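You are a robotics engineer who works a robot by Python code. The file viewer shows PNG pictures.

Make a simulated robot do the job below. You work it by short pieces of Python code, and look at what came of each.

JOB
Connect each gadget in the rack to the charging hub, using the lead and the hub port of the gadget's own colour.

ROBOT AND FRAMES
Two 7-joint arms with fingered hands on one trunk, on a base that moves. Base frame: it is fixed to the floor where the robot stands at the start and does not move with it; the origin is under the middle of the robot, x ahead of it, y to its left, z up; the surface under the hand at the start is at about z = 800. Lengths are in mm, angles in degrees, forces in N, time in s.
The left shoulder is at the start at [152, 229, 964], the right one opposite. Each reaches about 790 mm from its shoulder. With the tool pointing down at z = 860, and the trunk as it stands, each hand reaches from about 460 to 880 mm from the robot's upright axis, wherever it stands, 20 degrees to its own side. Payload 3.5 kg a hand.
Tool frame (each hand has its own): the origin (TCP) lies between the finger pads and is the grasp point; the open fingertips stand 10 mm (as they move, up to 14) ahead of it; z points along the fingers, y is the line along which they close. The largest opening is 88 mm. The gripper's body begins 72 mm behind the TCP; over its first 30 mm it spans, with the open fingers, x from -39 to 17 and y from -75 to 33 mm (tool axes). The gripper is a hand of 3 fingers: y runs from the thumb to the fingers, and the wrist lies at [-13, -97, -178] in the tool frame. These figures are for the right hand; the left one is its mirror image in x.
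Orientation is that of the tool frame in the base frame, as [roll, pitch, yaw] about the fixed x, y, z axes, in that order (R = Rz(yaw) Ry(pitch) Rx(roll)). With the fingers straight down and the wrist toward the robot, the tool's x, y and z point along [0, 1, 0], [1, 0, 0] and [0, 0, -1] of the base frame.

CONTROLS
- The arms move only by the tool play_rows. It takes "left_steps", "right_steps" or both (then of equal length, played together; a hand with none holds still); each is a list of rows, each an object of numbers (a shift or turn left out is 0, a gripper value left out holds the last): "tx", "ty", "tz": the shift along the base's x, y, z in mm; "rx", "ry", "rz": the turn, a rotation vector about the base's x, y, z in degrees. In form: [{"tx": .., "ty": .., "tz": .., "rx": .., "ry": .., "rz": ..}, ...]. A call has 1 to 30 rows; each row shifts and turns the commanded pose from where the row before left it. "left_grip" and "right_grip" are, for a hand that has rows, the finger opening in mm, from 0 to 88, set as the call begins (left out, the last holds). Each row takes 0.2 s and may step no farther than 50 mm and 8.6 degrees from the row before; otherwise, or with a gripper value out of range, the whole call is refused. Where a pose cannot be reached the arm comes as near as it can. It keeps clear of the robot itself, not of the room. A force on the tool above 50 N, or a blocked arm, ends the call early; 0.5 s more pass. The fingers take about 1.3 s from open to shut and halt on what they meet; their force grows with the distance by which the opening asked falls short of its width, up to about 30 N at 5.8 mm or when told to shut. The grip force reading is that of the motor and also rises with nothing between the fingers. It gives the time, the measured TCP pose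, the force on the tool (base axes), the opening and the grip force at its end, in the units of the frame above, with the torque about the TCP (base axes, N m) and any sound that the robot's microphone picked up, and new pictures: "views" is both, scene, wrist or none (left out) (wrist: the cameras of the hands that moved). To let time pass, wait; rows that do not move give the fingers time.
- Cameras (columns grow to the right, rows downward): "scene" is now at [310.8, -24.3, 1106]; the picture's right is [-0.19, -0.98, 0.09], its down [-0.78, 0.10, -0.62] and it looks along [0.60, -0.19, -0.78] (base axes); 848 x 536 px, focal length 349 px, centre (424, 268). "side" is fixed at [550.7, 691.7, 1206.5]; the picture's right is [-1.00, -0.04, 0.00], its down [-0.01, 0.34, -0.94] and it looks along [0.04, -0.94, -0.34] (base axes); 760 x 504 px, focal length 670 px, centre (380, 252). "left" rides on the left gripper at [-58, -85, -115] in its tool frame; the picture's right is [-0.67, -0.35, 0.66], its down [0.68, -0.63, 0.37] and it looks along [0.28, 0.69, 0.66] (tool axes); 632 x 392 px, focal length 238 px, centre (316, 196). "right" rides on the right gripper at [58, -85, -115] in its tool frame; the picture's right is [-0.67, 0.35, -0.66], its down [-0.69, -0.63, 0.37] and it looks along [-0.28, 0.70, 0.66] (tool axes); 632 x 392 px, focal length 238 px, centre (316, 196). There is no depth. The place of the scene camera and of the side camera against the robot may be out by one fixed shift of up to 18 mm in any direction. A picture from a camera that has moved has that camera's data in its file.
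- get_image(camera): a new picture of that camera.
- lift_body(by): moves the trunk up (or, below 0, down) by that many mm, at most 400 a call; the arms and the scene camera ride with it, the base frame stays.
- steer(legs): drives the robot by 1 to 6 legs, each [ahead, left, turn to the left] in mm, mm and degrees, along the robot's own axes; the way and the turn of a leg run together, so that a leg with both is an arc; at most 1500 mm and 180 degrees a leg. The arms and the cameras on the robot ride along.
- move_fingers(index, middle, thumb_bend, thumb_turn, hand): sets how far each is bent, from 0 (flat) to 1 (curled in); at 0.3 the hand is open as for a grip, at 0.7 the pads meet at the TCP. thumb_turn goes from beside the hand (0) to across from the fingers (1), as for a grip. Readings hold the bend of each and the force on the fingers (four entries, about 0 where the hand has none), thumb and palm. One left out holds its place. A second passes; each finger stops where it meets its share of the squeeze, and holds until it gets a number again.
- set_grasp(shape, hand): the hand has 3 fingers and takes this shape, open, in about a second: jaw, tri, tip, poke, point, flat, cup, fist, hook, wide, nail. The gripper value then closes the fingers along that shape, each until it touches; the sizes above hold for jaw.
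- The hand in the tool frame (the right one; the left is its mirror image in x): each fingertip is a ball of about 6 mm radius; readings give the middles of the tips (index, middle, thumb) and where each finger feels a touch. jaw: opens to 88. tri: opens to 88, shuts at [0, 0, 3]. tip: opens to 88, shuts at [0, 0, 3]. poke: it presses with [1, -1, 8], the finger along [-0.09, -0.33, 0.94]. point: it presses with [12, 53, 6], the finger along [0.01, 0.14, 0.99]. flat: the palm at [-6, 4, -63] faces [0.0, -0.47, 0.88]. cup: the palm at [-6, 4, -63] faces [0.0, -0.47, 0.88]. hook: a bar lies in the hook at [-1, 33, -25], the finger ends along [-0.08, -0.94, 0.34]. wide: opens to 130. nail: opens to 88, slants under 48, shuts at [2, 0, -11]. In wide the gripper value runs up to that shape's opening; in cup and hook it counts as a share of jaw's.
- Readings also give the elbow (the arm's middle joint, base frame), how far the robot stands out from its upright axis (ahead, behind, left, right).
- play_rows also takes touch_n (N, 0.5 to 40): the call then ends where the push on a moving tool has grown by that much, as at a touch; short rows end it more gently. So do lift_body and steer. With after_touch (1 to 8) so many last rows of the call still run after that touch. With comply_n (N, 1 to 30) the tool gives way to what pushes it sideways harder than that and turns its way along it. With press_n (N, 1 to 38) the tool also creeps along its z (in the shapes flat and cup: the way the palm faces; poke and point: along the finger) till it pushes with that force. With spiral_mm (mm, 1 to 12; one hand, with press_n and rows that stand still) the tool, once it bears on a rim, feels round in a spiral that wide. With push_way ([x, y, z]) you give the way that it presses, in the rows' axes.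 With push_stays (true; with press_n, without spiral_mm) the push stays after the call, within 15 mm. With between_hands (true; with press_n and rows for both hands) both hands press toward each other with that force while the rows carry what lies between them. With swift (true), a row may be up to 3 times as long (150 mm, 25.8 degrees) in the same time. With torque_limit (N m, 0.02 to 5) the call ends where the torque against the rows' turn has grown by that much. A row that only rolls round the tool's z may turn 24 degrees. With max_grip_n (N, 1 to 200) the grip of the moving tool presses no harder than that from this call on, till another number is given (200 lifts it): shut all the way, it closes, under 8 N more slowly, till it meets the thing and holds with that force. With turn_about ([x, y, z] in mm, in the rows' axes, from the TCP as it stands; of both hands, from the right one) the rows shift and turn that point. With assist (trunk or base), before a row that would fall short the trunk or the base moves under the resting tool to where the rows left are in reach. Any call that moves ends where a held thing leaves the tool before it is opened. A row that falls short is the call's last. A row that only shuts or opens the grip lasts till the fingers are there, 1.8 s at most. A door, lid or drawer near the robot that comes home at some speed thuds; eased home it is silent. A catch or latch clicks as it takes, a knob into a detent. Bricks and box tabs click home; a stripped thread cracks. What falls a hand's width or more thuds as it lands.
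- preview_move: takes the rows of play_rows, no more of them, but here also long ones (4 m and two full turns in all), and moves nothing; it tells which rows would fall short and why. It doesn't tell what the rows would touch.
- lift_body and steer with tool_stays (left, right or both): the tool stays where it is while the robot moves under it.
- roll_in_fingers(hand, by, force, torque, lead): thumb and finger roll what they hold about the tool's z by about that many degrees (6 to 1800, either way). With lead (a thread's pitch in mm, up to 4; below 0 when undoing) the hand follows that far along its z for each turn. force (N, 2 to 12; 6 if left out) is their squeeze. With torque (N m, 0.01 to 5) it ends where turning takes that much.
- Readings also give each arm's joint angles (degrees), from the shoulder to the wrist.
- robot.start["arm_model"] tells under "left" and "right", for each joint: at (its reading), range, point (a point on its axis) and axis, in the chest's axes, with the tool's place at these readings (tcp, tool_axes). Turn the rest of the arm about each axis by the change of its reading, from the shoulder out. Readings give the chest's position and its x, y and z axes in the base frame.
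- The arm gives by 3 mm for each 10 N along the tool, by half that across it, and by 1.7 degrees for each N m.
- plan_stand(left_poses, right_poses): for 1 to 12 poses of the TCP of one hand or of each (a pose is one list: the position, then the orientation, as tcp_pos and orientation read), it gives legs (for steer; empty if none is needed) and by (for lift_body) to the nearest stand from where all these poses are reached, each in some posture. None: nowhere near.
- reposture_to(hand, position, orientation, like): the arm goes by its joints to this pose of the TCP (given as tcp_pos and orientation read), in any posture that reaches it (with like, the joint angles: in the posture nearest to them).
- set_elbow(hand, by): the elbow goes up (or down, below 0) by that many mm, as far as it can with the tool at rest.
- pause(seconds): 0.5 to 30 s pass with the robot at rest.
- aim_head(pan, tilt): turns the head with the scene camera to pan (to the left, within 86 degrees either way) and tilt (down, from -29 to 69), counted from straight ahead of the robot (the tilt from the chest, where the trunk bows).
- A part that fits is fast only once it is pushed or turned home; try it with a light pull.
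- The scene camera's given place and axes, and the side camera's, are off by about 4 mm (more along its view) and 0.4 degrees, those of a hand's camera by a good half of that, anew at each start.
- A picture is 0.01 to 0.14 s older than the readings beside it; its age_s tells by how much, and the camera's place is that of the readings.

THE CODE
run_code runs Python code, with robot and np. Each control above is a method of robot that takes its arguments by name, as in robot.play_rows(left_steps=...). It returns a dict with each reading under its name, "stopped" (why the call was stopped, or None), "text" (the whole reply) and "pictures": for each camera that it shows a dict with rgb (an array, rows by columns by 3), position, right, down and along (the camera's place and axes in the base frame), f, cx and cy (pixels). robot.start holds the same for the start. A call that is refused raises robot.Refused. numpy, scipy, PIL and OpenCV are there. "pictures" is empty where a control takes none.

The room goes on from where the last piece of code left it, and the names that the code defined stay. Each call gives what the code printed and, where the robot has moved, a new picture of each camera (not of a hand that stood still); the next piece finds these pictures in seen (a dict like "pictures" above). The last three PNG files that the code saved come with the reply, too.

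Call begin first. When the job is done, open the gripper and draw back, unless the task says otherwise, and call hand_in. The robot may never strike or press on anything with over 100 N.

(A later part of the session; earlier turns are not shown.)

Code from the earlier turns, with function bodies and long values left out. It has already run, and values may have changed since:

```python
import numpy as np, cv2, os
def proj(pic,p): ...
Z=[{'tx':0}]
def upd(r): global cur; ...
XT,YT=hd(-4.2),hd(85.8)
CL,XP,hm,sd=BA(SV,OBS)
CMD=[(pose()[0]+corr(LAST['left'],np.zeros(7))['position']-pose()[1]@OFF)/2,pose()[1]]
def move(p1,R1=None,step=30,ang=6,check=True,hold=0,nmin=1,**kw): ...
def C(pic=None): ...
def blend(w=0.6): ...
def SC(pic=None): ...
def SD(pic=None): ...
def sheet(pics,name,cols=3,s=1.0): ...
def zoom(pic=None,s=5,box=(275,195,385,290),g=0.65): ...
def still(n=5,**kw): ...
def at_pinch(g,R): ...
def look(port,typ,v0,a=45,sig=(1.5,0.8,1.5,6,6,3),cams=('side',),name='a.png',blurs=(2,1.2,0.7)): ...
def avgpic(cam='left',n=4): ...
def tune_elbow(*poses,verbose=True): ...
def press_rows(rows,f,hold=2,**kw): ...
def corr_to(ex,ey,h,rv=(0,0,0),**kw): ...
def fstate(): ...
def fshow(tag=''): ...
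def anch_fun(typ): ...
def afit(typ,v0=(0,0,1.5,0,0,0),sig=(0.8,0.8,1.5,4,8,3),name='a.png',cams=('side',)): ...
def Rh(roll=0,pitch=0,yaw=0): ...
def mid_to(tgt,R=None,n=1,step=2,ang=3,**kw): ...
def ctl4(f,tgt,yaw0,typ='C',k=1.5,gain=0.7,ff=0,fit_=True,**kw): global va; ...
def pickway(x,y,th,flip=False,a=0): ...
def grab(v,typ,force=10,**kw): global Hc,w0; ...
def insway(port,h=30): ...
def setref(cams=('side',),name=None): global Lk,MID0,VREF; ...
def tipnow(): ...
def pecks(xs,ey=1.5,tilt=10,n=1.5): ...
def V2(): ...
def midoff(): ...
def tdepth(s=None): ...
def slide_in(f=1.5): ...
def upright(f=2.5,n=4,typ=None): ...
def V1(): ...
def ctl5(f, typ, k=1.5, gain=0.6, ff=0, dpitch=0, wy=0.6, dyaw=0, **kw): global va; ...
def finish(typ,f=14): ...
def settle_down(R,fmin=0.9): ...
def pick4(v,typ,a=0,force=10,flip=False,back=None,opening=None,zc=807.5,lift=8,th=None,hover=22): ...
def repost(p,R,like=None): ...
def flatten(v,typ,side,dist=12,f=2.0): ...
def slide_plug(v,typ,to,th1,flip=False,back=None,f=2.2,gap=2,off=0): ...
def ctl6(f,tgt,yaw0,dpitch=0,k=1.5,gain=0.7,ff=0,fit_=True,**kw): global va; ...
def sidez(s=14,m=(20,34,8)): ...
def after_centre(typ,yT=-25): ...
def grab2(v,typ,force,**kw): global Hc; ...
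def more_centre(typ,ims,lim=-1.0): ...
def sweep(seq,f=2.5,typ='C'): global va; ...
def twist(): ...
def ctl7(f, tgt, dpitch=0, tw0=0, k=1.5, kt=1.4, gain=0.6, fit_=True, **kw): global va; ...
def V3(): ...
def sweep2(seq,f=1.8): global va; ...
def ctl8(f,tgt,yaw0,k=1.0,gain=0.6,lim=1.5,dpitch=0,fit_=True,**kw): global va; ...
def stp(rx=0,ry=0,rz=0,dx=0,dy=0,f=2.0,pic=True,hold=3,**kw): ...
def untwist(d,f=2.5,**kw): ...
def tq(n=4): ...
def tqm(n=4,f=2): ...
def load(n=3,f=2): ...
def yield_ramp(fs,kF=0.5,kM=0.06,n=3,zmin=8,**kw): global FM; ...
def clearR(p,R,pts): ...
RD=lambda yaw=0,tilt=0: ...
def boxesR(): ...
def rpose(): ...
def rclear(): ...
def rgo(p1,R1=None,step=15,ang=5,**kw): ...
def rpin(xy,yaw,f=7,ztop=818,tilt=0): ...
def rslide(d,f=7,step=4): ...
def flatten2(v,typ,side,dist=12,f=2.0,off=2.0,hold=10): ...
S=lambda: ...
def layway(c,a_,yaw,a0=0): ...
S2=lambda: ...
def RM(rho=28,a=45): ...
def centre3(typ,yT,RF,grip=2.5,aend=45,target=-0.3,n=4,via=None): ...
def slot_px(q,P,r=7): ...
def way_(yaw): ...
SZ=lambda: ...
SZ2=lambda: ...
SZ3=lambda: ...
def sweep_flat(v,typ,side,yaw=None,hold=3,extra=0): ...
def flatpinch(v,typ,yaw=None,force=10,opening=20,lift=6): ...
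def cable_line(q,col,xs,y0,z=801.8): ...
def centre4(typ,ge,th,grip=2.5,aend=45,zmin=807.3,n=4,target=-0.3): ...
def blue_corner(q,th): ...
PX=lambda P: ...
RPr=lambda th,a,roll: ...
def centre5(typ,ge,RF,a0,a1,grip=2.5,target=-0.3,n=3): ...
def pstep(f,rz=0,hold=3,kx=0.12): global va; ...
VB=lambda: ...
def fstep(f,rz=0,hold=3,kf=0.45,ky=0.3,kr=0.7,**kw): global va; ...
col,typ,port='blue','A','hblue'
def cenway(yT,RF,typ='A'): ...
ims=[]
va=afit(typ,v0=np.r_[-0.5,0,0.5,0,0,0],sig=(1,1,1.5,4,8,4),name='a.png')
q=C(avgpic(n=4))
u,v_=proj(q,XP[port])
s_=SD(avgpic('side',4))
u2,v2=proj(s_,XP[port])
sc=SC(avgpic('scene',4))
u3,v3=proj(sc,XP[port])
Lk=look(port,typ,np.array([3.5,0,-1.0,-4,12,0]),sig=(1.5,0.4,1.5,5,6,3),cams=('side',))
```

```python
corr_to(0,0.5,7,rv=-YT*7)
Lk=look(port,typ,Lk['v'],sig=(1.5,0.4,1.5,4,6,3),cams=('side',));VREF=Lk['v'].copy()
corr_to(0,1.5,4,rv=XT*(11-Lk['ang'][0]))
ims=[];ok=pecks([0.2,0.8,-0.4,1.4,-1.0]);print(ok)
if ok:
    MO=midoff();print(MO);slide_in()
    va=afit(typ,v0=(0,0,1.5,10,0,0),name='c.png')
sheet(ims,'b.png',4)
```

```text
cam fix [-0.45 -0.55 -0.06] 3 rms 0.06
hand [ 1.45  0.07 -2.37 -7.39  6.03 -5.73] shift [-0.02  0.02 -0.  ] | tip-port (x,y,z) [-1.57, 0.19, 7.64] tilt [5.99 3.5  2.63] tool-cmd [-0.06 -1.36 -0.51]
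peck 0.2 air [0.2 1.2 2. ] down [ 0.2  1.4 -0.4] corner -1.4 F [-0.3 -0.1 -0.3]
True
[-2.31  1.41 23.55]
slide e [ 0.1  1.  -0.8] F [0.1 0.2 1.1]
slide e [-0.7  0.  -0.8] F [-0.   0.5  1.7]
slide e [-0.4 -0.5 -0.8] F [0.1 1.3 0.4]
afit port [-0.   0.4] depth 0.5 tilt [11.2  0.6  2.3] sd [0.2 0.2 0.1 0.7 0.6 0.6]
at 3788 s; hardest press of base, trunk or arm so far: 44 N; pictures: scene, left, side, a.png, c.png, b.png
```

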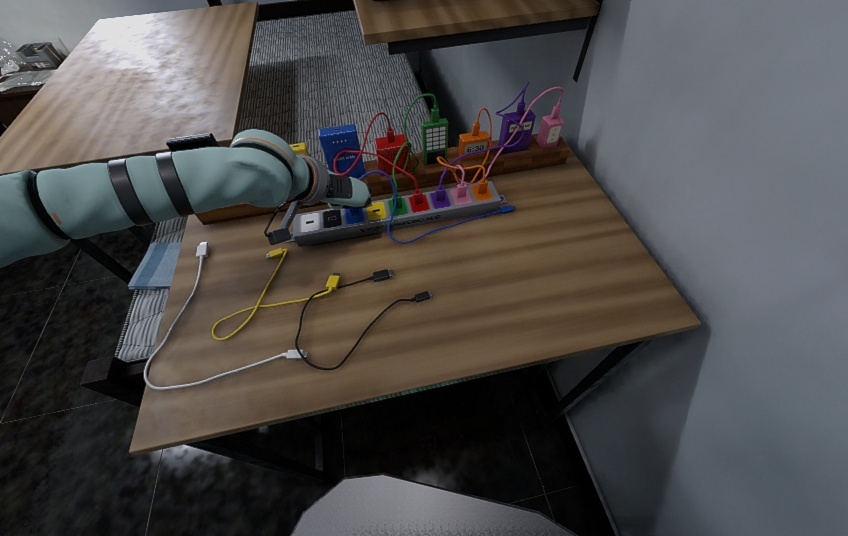

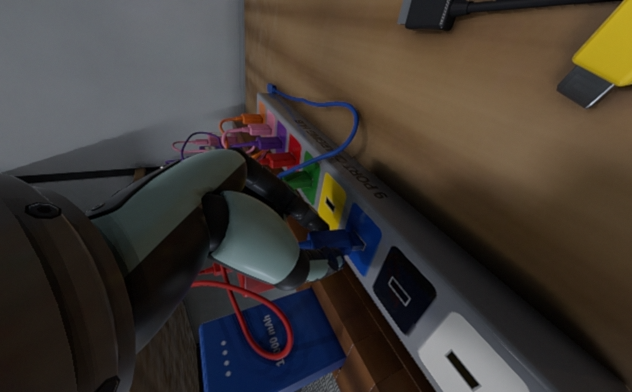

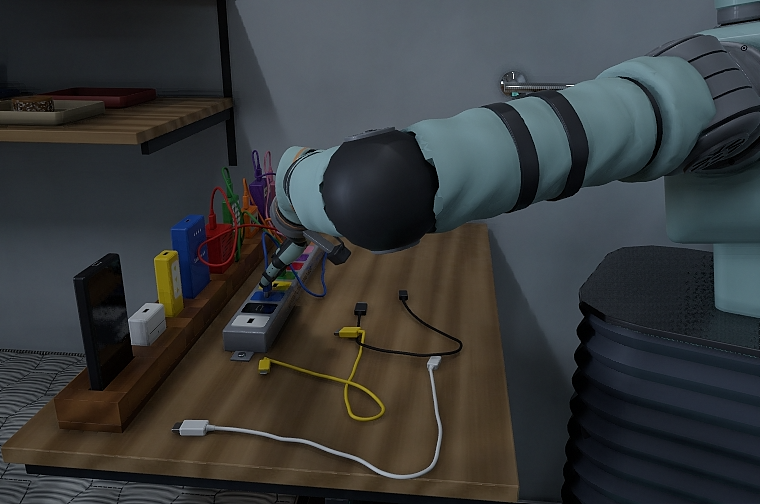

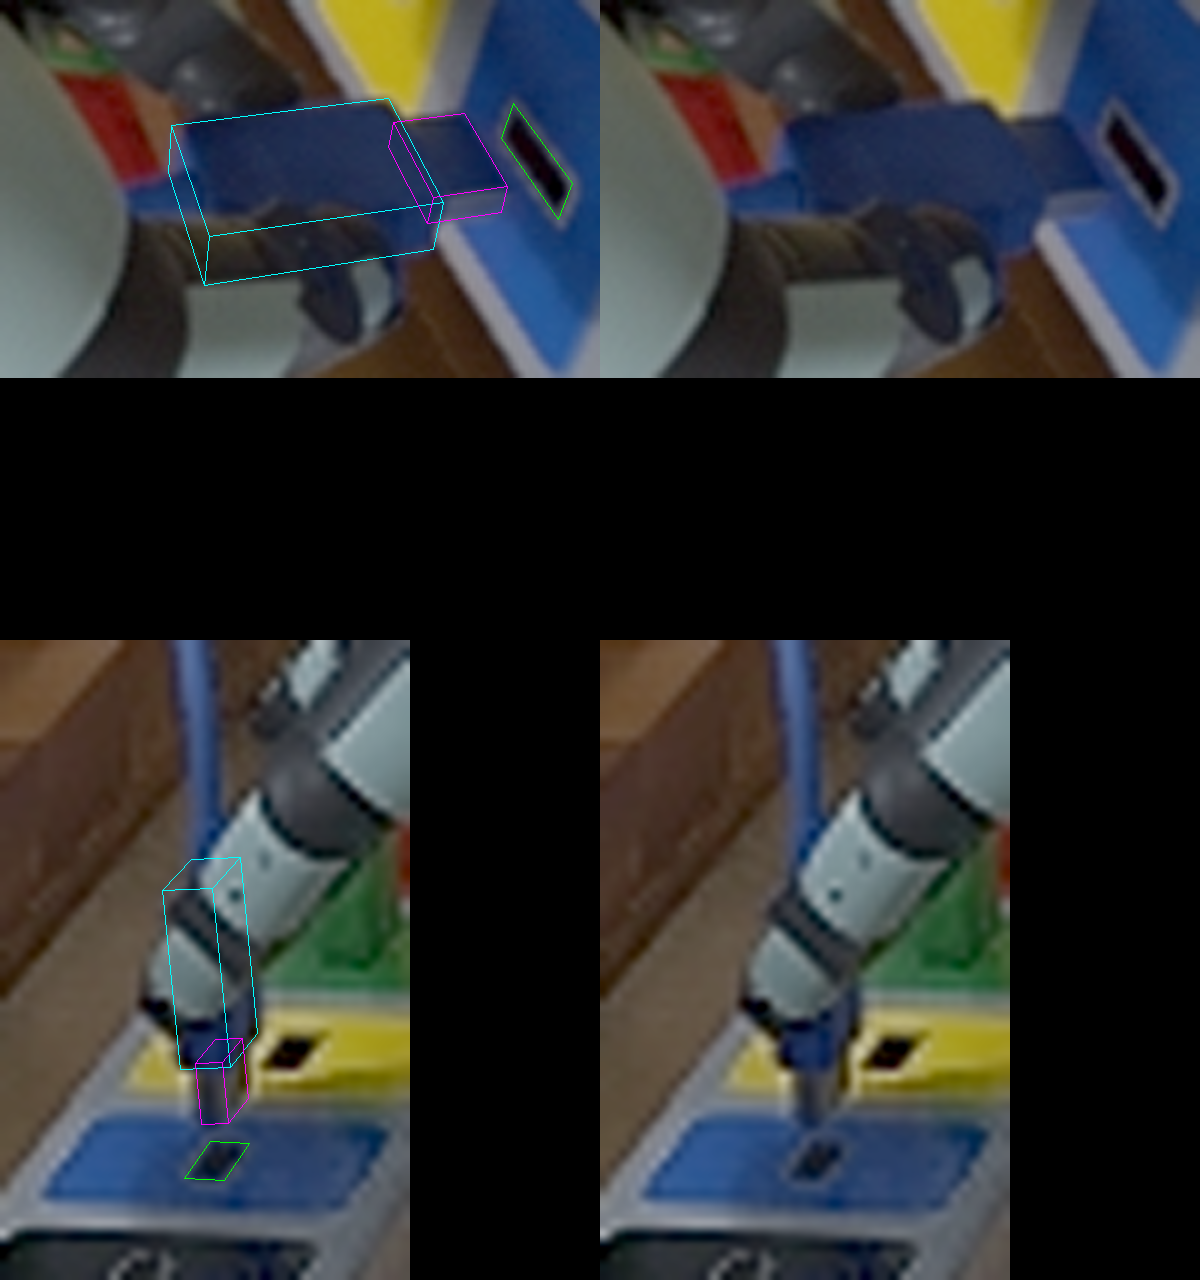

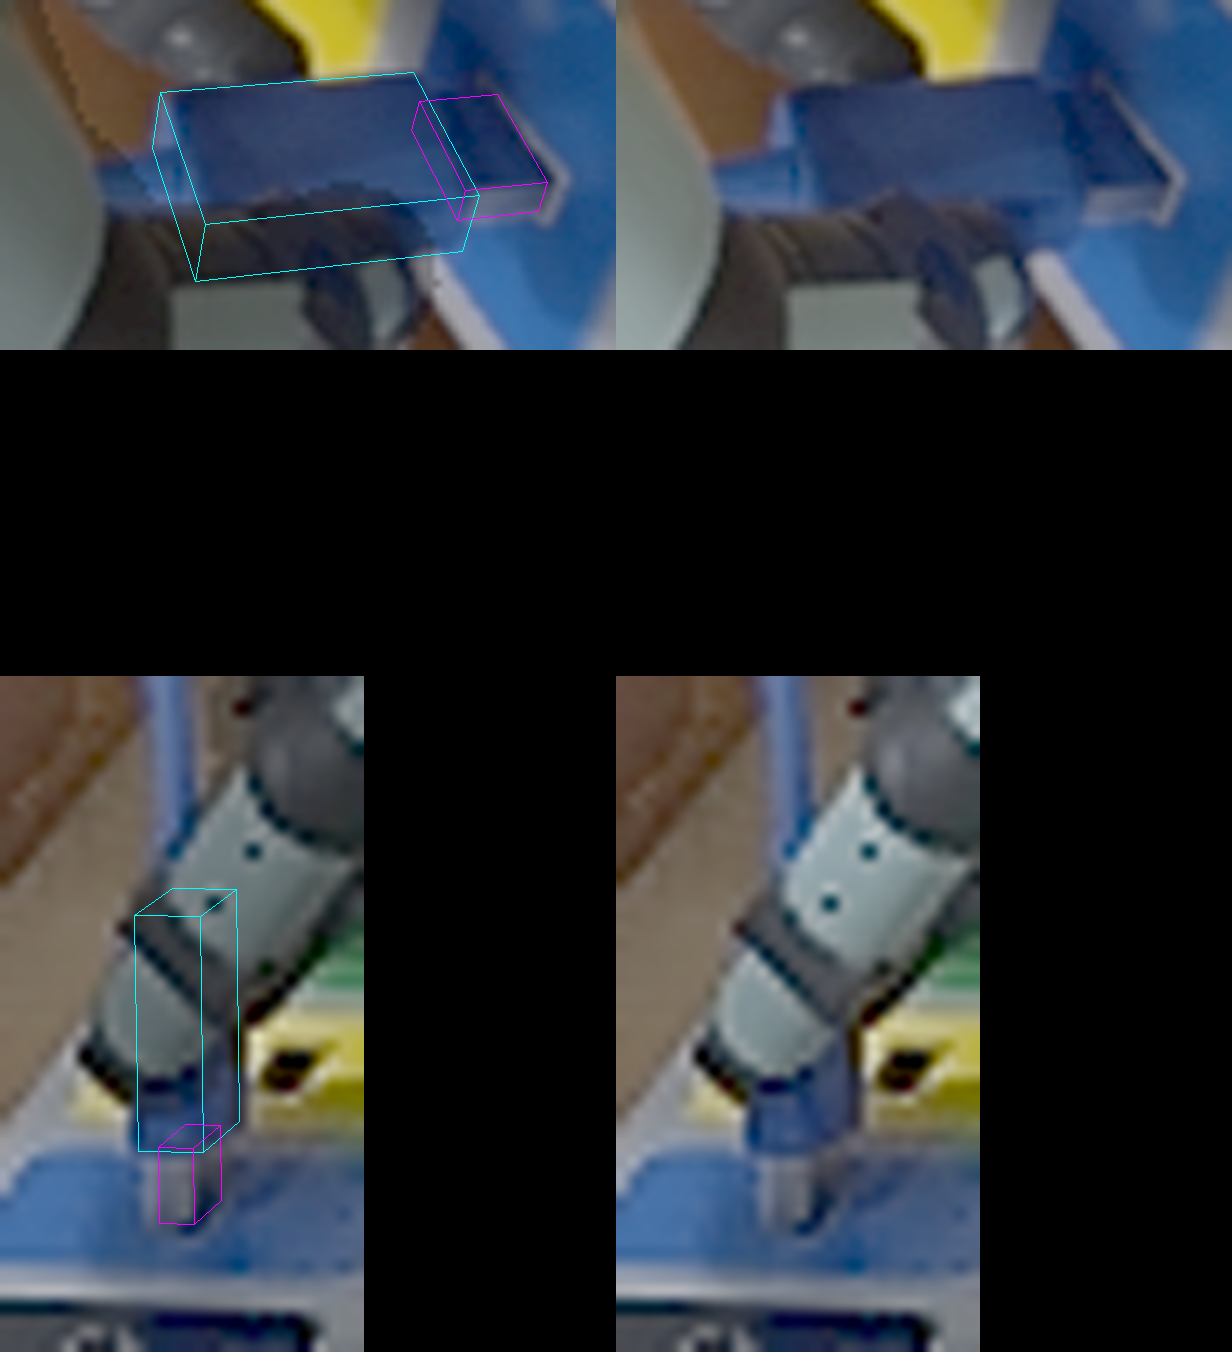

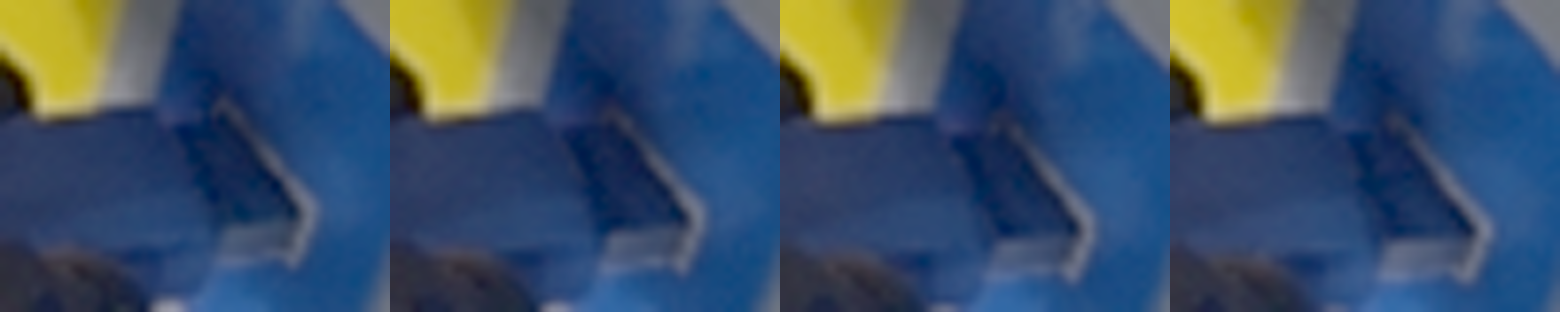

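```python
ims=[]
upright()
va=afit(typ,v0=(0,0,1.5,0,0,0))
sheet(ims,'b.png',4)
```

```text
up depth 1.4 mid [-1.2 -2.  22.1] line y-2 r2 gz 21.9 F [-0.1  1.2  2.2] hand [ 1. 10. -1.] ff 10.0  
up depth 2.5 mid [-1.8 -0.5 21. ] line y-5 r-1 gz 20.8 F [0.1 1.7 2.4] hand [-2. 10. -5.] ff 10.2  
up depth 1.9 mid [-2.   0.7 21.6] line y-8 r-3 gz 21.4 F [0.5 1.3 2.1] hand [-3. 10. -8.] ff 10.2  
up depth 2.4 mid [-2.2  0.6 21.1] line y-2 r-3 gz 21.0 F [-0.   0.8  2.2] hand [-4. 10. -5.] ff 10.5  
afit port [-0.  -0.4] depth 1.8 tilt [ 1.  -1.3  2.8] sd [0.2 0.2 0.2 0.8 0.6 0.8]
at 3793 s; hardest press of base, trunk or arm so far: 44 N; pictures: scene, left, side, a.png, b.png
```

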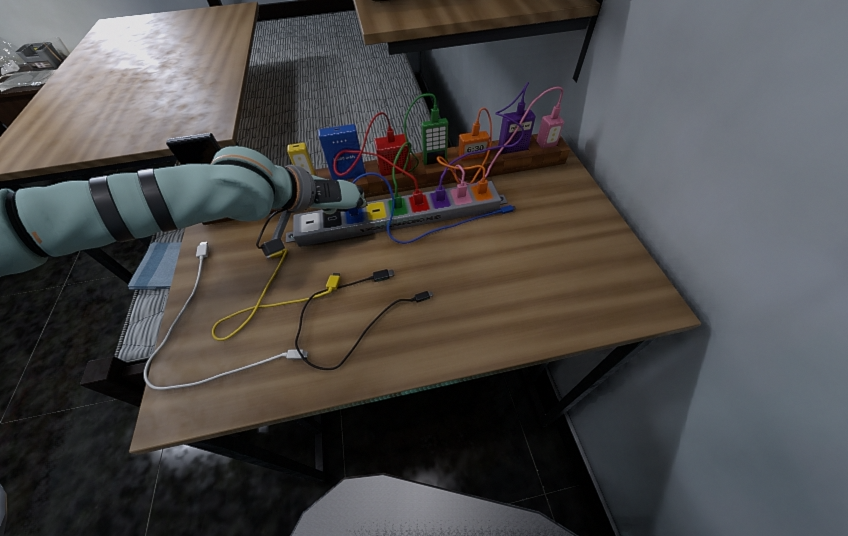

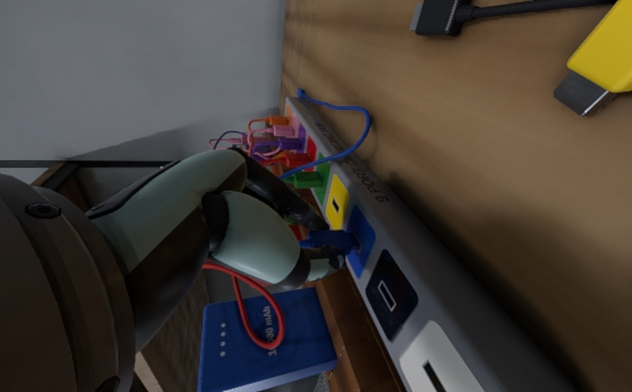

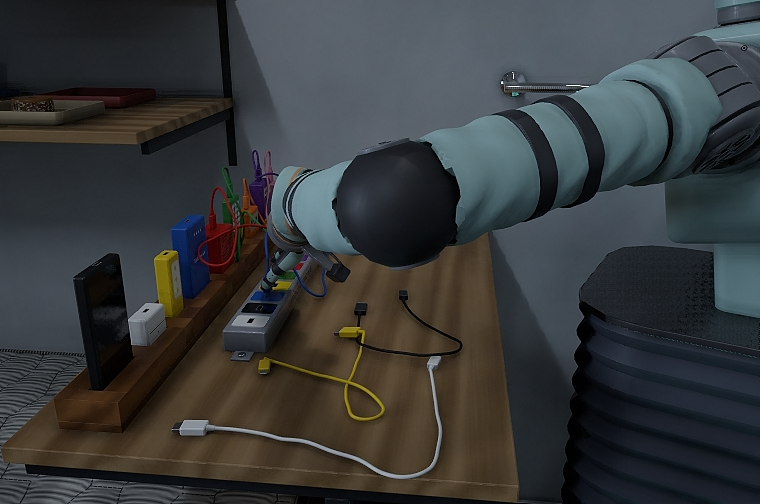

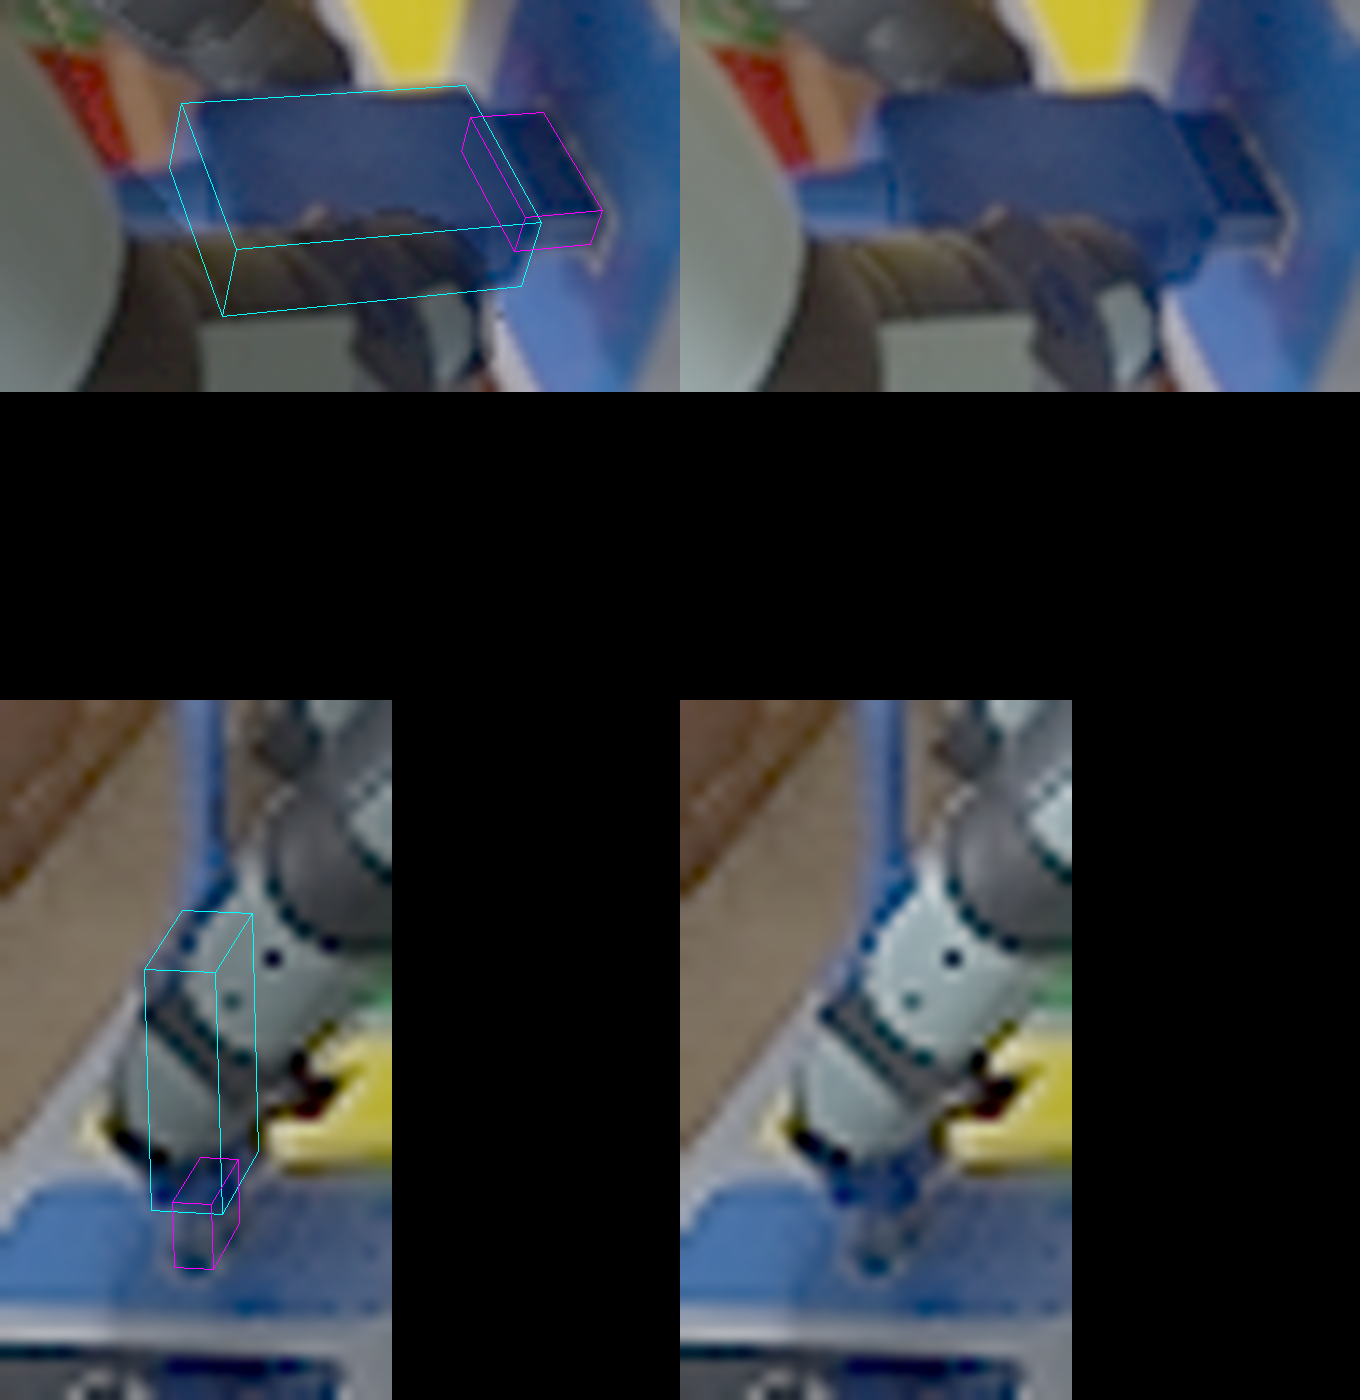

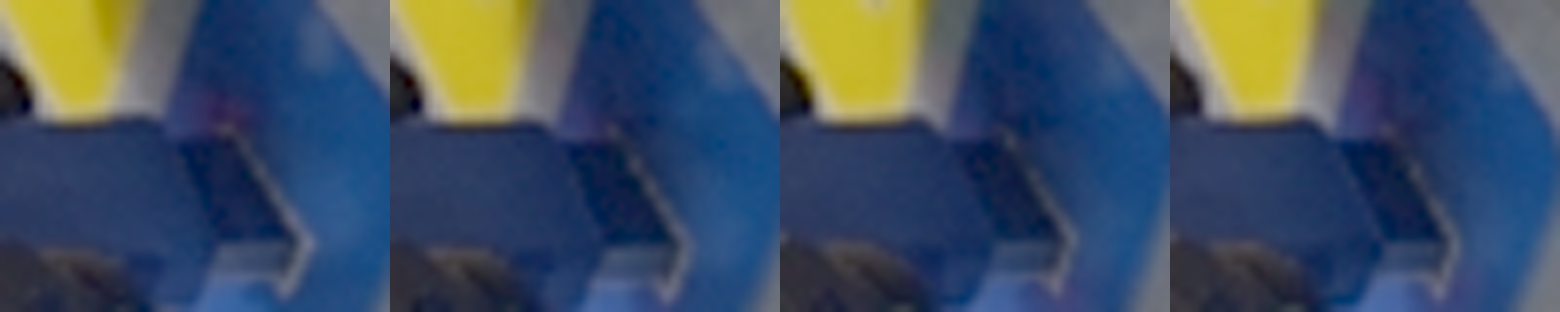

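```python
ims=[];done=False
for f,dp in ((3.5,4),(4,4),(6.5,0),(9,0),(11,0),(12.5,0)):
    done=ctl5(f,typ,dpitch=dp,wy=0.3)
    if done or abs(va[4])>8 or abs(va[3])>7: break
sheet(ims,'b.png',3);print(done,cur['left_joint angles'],cur['left_elbow'])
```

```text
f3.5 mid [-1.7  0.6 20.5] line y-3 r-2 gz 20.4 F [-0.2  0.5  3.2] hand [-3. 14. -5.] ff 10.7  
afit port [-0.2 -0.5] depth 1.9 tilt [2.7 0.6 3.1] sd [0.2 0.2 0.2 1.2 1.  0.8]
f4.0 mid [-0.9  0.2 20.3] line y-4 r-3 gz 20.3 F [0.2 0.4 4. ] hand [-3. 18. -6.] ff 10.6  
afit port [-0.2 -0.5] depth 2.3 tilt [1.4 0.9 0.8] sd [0.2 0.2 0.2 1.3 1.2 0.9]
f6.5 mid [-2.1  0.8 20. ] line y-4 r-3 gz 19.9 F [0.3 0.9 6. ] hand [-3. 18. -6.] ff 10.9  
afit port [-0.2 -0.3] depth 2.4 tilt [2.  0.4 1.5] sd [0.2 0.2 0.3 1.4 1.2 0.9]
f9.0 mid [-2.7  1.6 18.9] line y-4 r-2 gz 18.9 F [0.8 0.3 8.3] hand [-3. 18. -7.] ff 12.0  
afit port [-0.2 -0.2] depth 2.7 tilt [2.1 0.1 1.8] sd [0.2 0.2 0.3 1.3 1.2 0.9]
f11.0 mid [-1.8  1.  17.3] line y-5 r-2 gz 17.2 F [-0.   0.3 10.2] hand [-3. 18. -7.] ff 11.9  
afit port [-0.3 -0.2] depth 3.3 tilt [4.  2.8 2.9] sd [0.2 0.2 0.2 1.3 1.1 1. ]
f12.5 mid [-2.3  2.4 18.2] line y-6 r-0 gz 17.8 F [-0.1 -0.3 12. ] hand [-3. 18. -8.] ff 12.6  
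afit port [-0.1 -0. ] depth 3.4 tilt [1.  0.6 2.7] sd [0.2 0.2 0.2 1.3 1.1 0.8]
False [59.6, 74.2, -62.9, 101.1, 94.8, -31.0, -37.1] [557.7, 209.4, 1085.9]
at 3802 s; hardest press of base, trunk or arm so far: 44 N; pictures: scene, left, side, b.png
```

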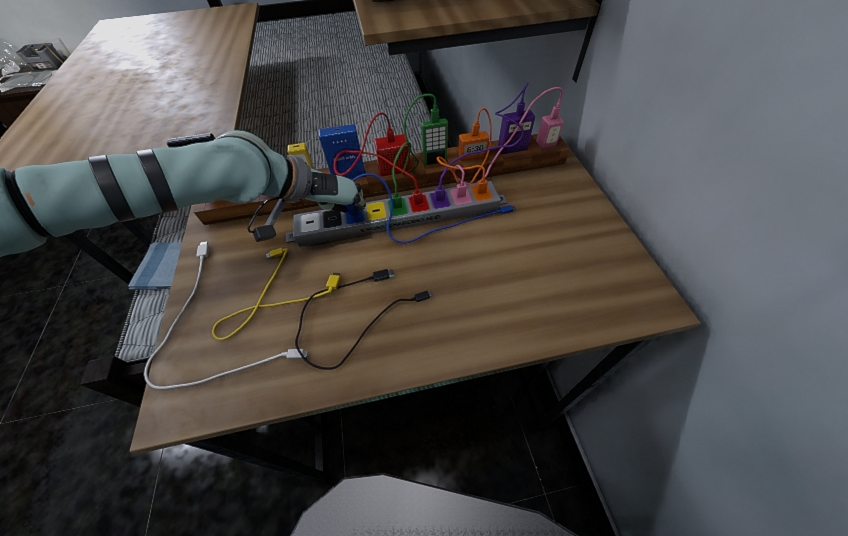

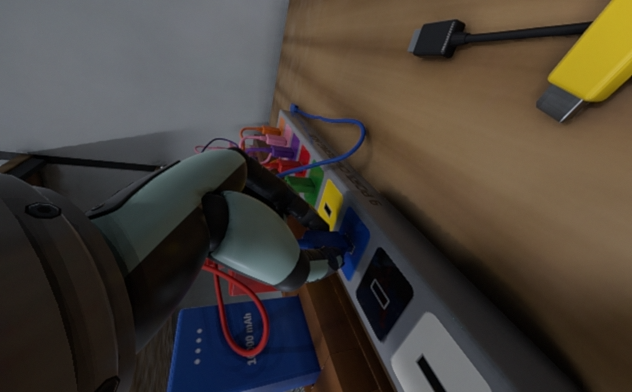

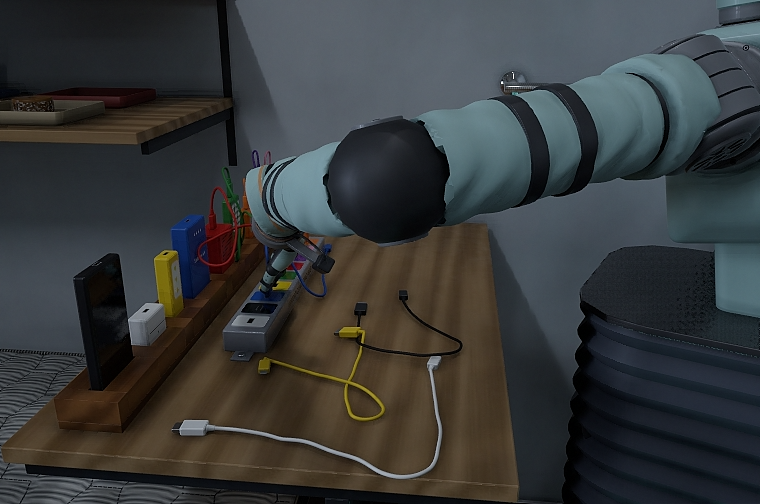

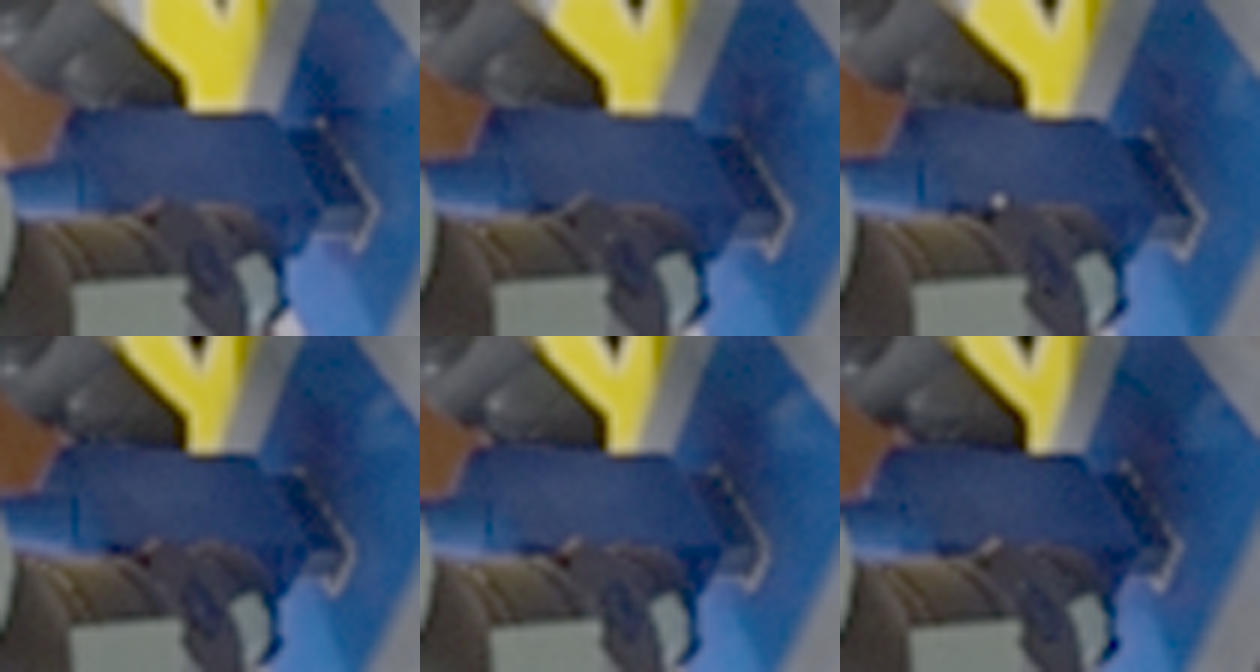

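```python
ims=[]
for f in (13.7,14.7,15.7):
    done=ctl5(f,typ,wy=0.3,hold=4)
    if done or abs(va[4])>8 or abs(va[3])>7 or fstate()['mid'][2]<11: break
sheet(ims,'b.png',3);print(done)
```

```text
f13.7 mid [-3.5  2.8 17. ] line y-7 r-2 gz 16.6 F [ 0.6  0.9 13. ] hand [-4. 18. -9.] ff 12.4  
afit port [ 0. -0.] depth 3.6 tilt [-1.4 -2.1  1.4] sd [0.2 0.2 0.3 1.4 1.2 1. ]
f14.7 mid [-2.7  2.3 16.3] line y-7 r0 gz 15.8 F [-0.3  1.6 13.6] hand [-2. 18. -9.] ff 12.5  
afit port [ 0.1 -0.1] depth 3.4 tilt [-2.5 -2.6 -0.2] sd [0.2 0.2 0.3 1.6 1.3 1.2]
f15.7 mid [-3.3  1.9 13.6] line y-12 r2 gz 12.7 F [-0.2  1.  14.2] hand [ 1. 18. -9.] ff 12.6  
afit port [0.1 0.1] depth 3.3 tilt [-1.  -1.  -0.6] sd [0.2 0.2 0.3 1.7 1.4 1.8]
False
at 3807 s; hardest press of base, trunk or arm so far: 44 N; pictures: scene, left, side, b.png
```

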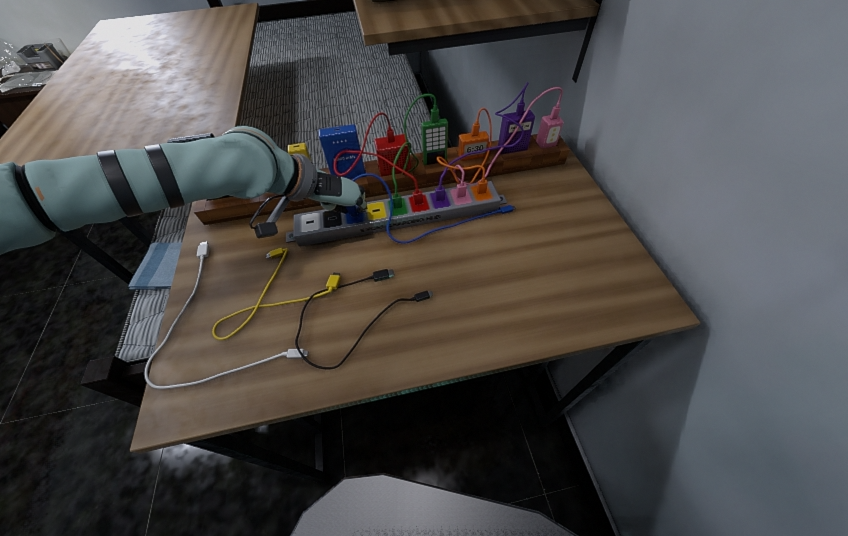

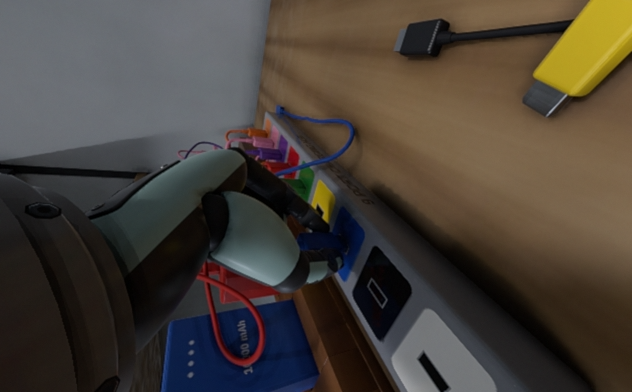

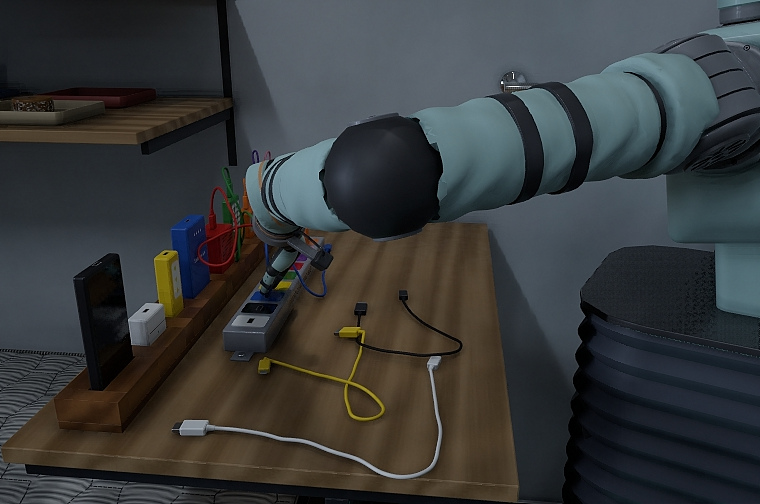

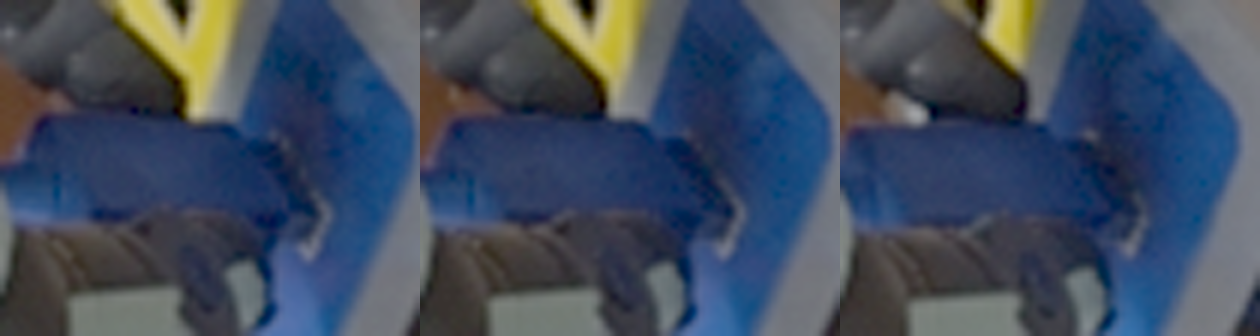

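```python
ims=[]
stp(f=5,dx=0.5,pic=False,hold=4);stp(f=1.2,pic=False,hold=4)
r=upd(robot.play_rows(left_steps=Z*2,press_n=1,push_way=[0,0,-1],views='wrist'));blend(1.0)
still(6,left_grip=21,max_grip_n=200);blend(0.8);ims.append(VB())
mid_to((0,0.2,22),Rh(1,24,0));mid_to((0,0.2,22));ims.append(VB())
va=afit(typ,v0=np.r_[0,0,3.3,0,0,0],cams=('side',),sig=(0.3,0.3,1.5,4,6,3),name='a.png')
sheet(ims,'b.png',3)
```

```text
(0.0,0.0,0.0|0.5,0.0) f5.0 tw 0.1 mid [-2.9  1.7 14.5] line y-6 r5 gz 14.8 F [-0.4 -0.9  5.7] hand [ 1. 18. -9.] ff 12.1  
(0.0,0.0,0.0|0.0,0.0) f1.2 tw 0.1 mid [-3.   1.7 14.8] line y-6 r5 gz 15.1 F [ 0.3 -1.8  2.6] hand [ 1. 18. -9.] ff 11.9  
mid_to mid [ 0.8  0.6 22.3] line y1 r4 gz 22.0 F [-0.3  0.2 -0.5] hand [ 1. 24. -0.] ff 0.0  
mid_to mid [-0.2  0.5 22.5] line y1 r4 gz 22.1 F [-0.1  0.2 -0.3] hand [ 1. 24. -0.] ff 0.1  
afit port [-0.1 -0. ] depth 1.7 tilt [-1.5  4.9  2.4] sd [0.2 0.2 0.3 1.1 1.3 0.9]
at 3816 s; hardest press of base, trunk or arm so far: 44 N; pictures: scene, left, side, a.png, b.png
```

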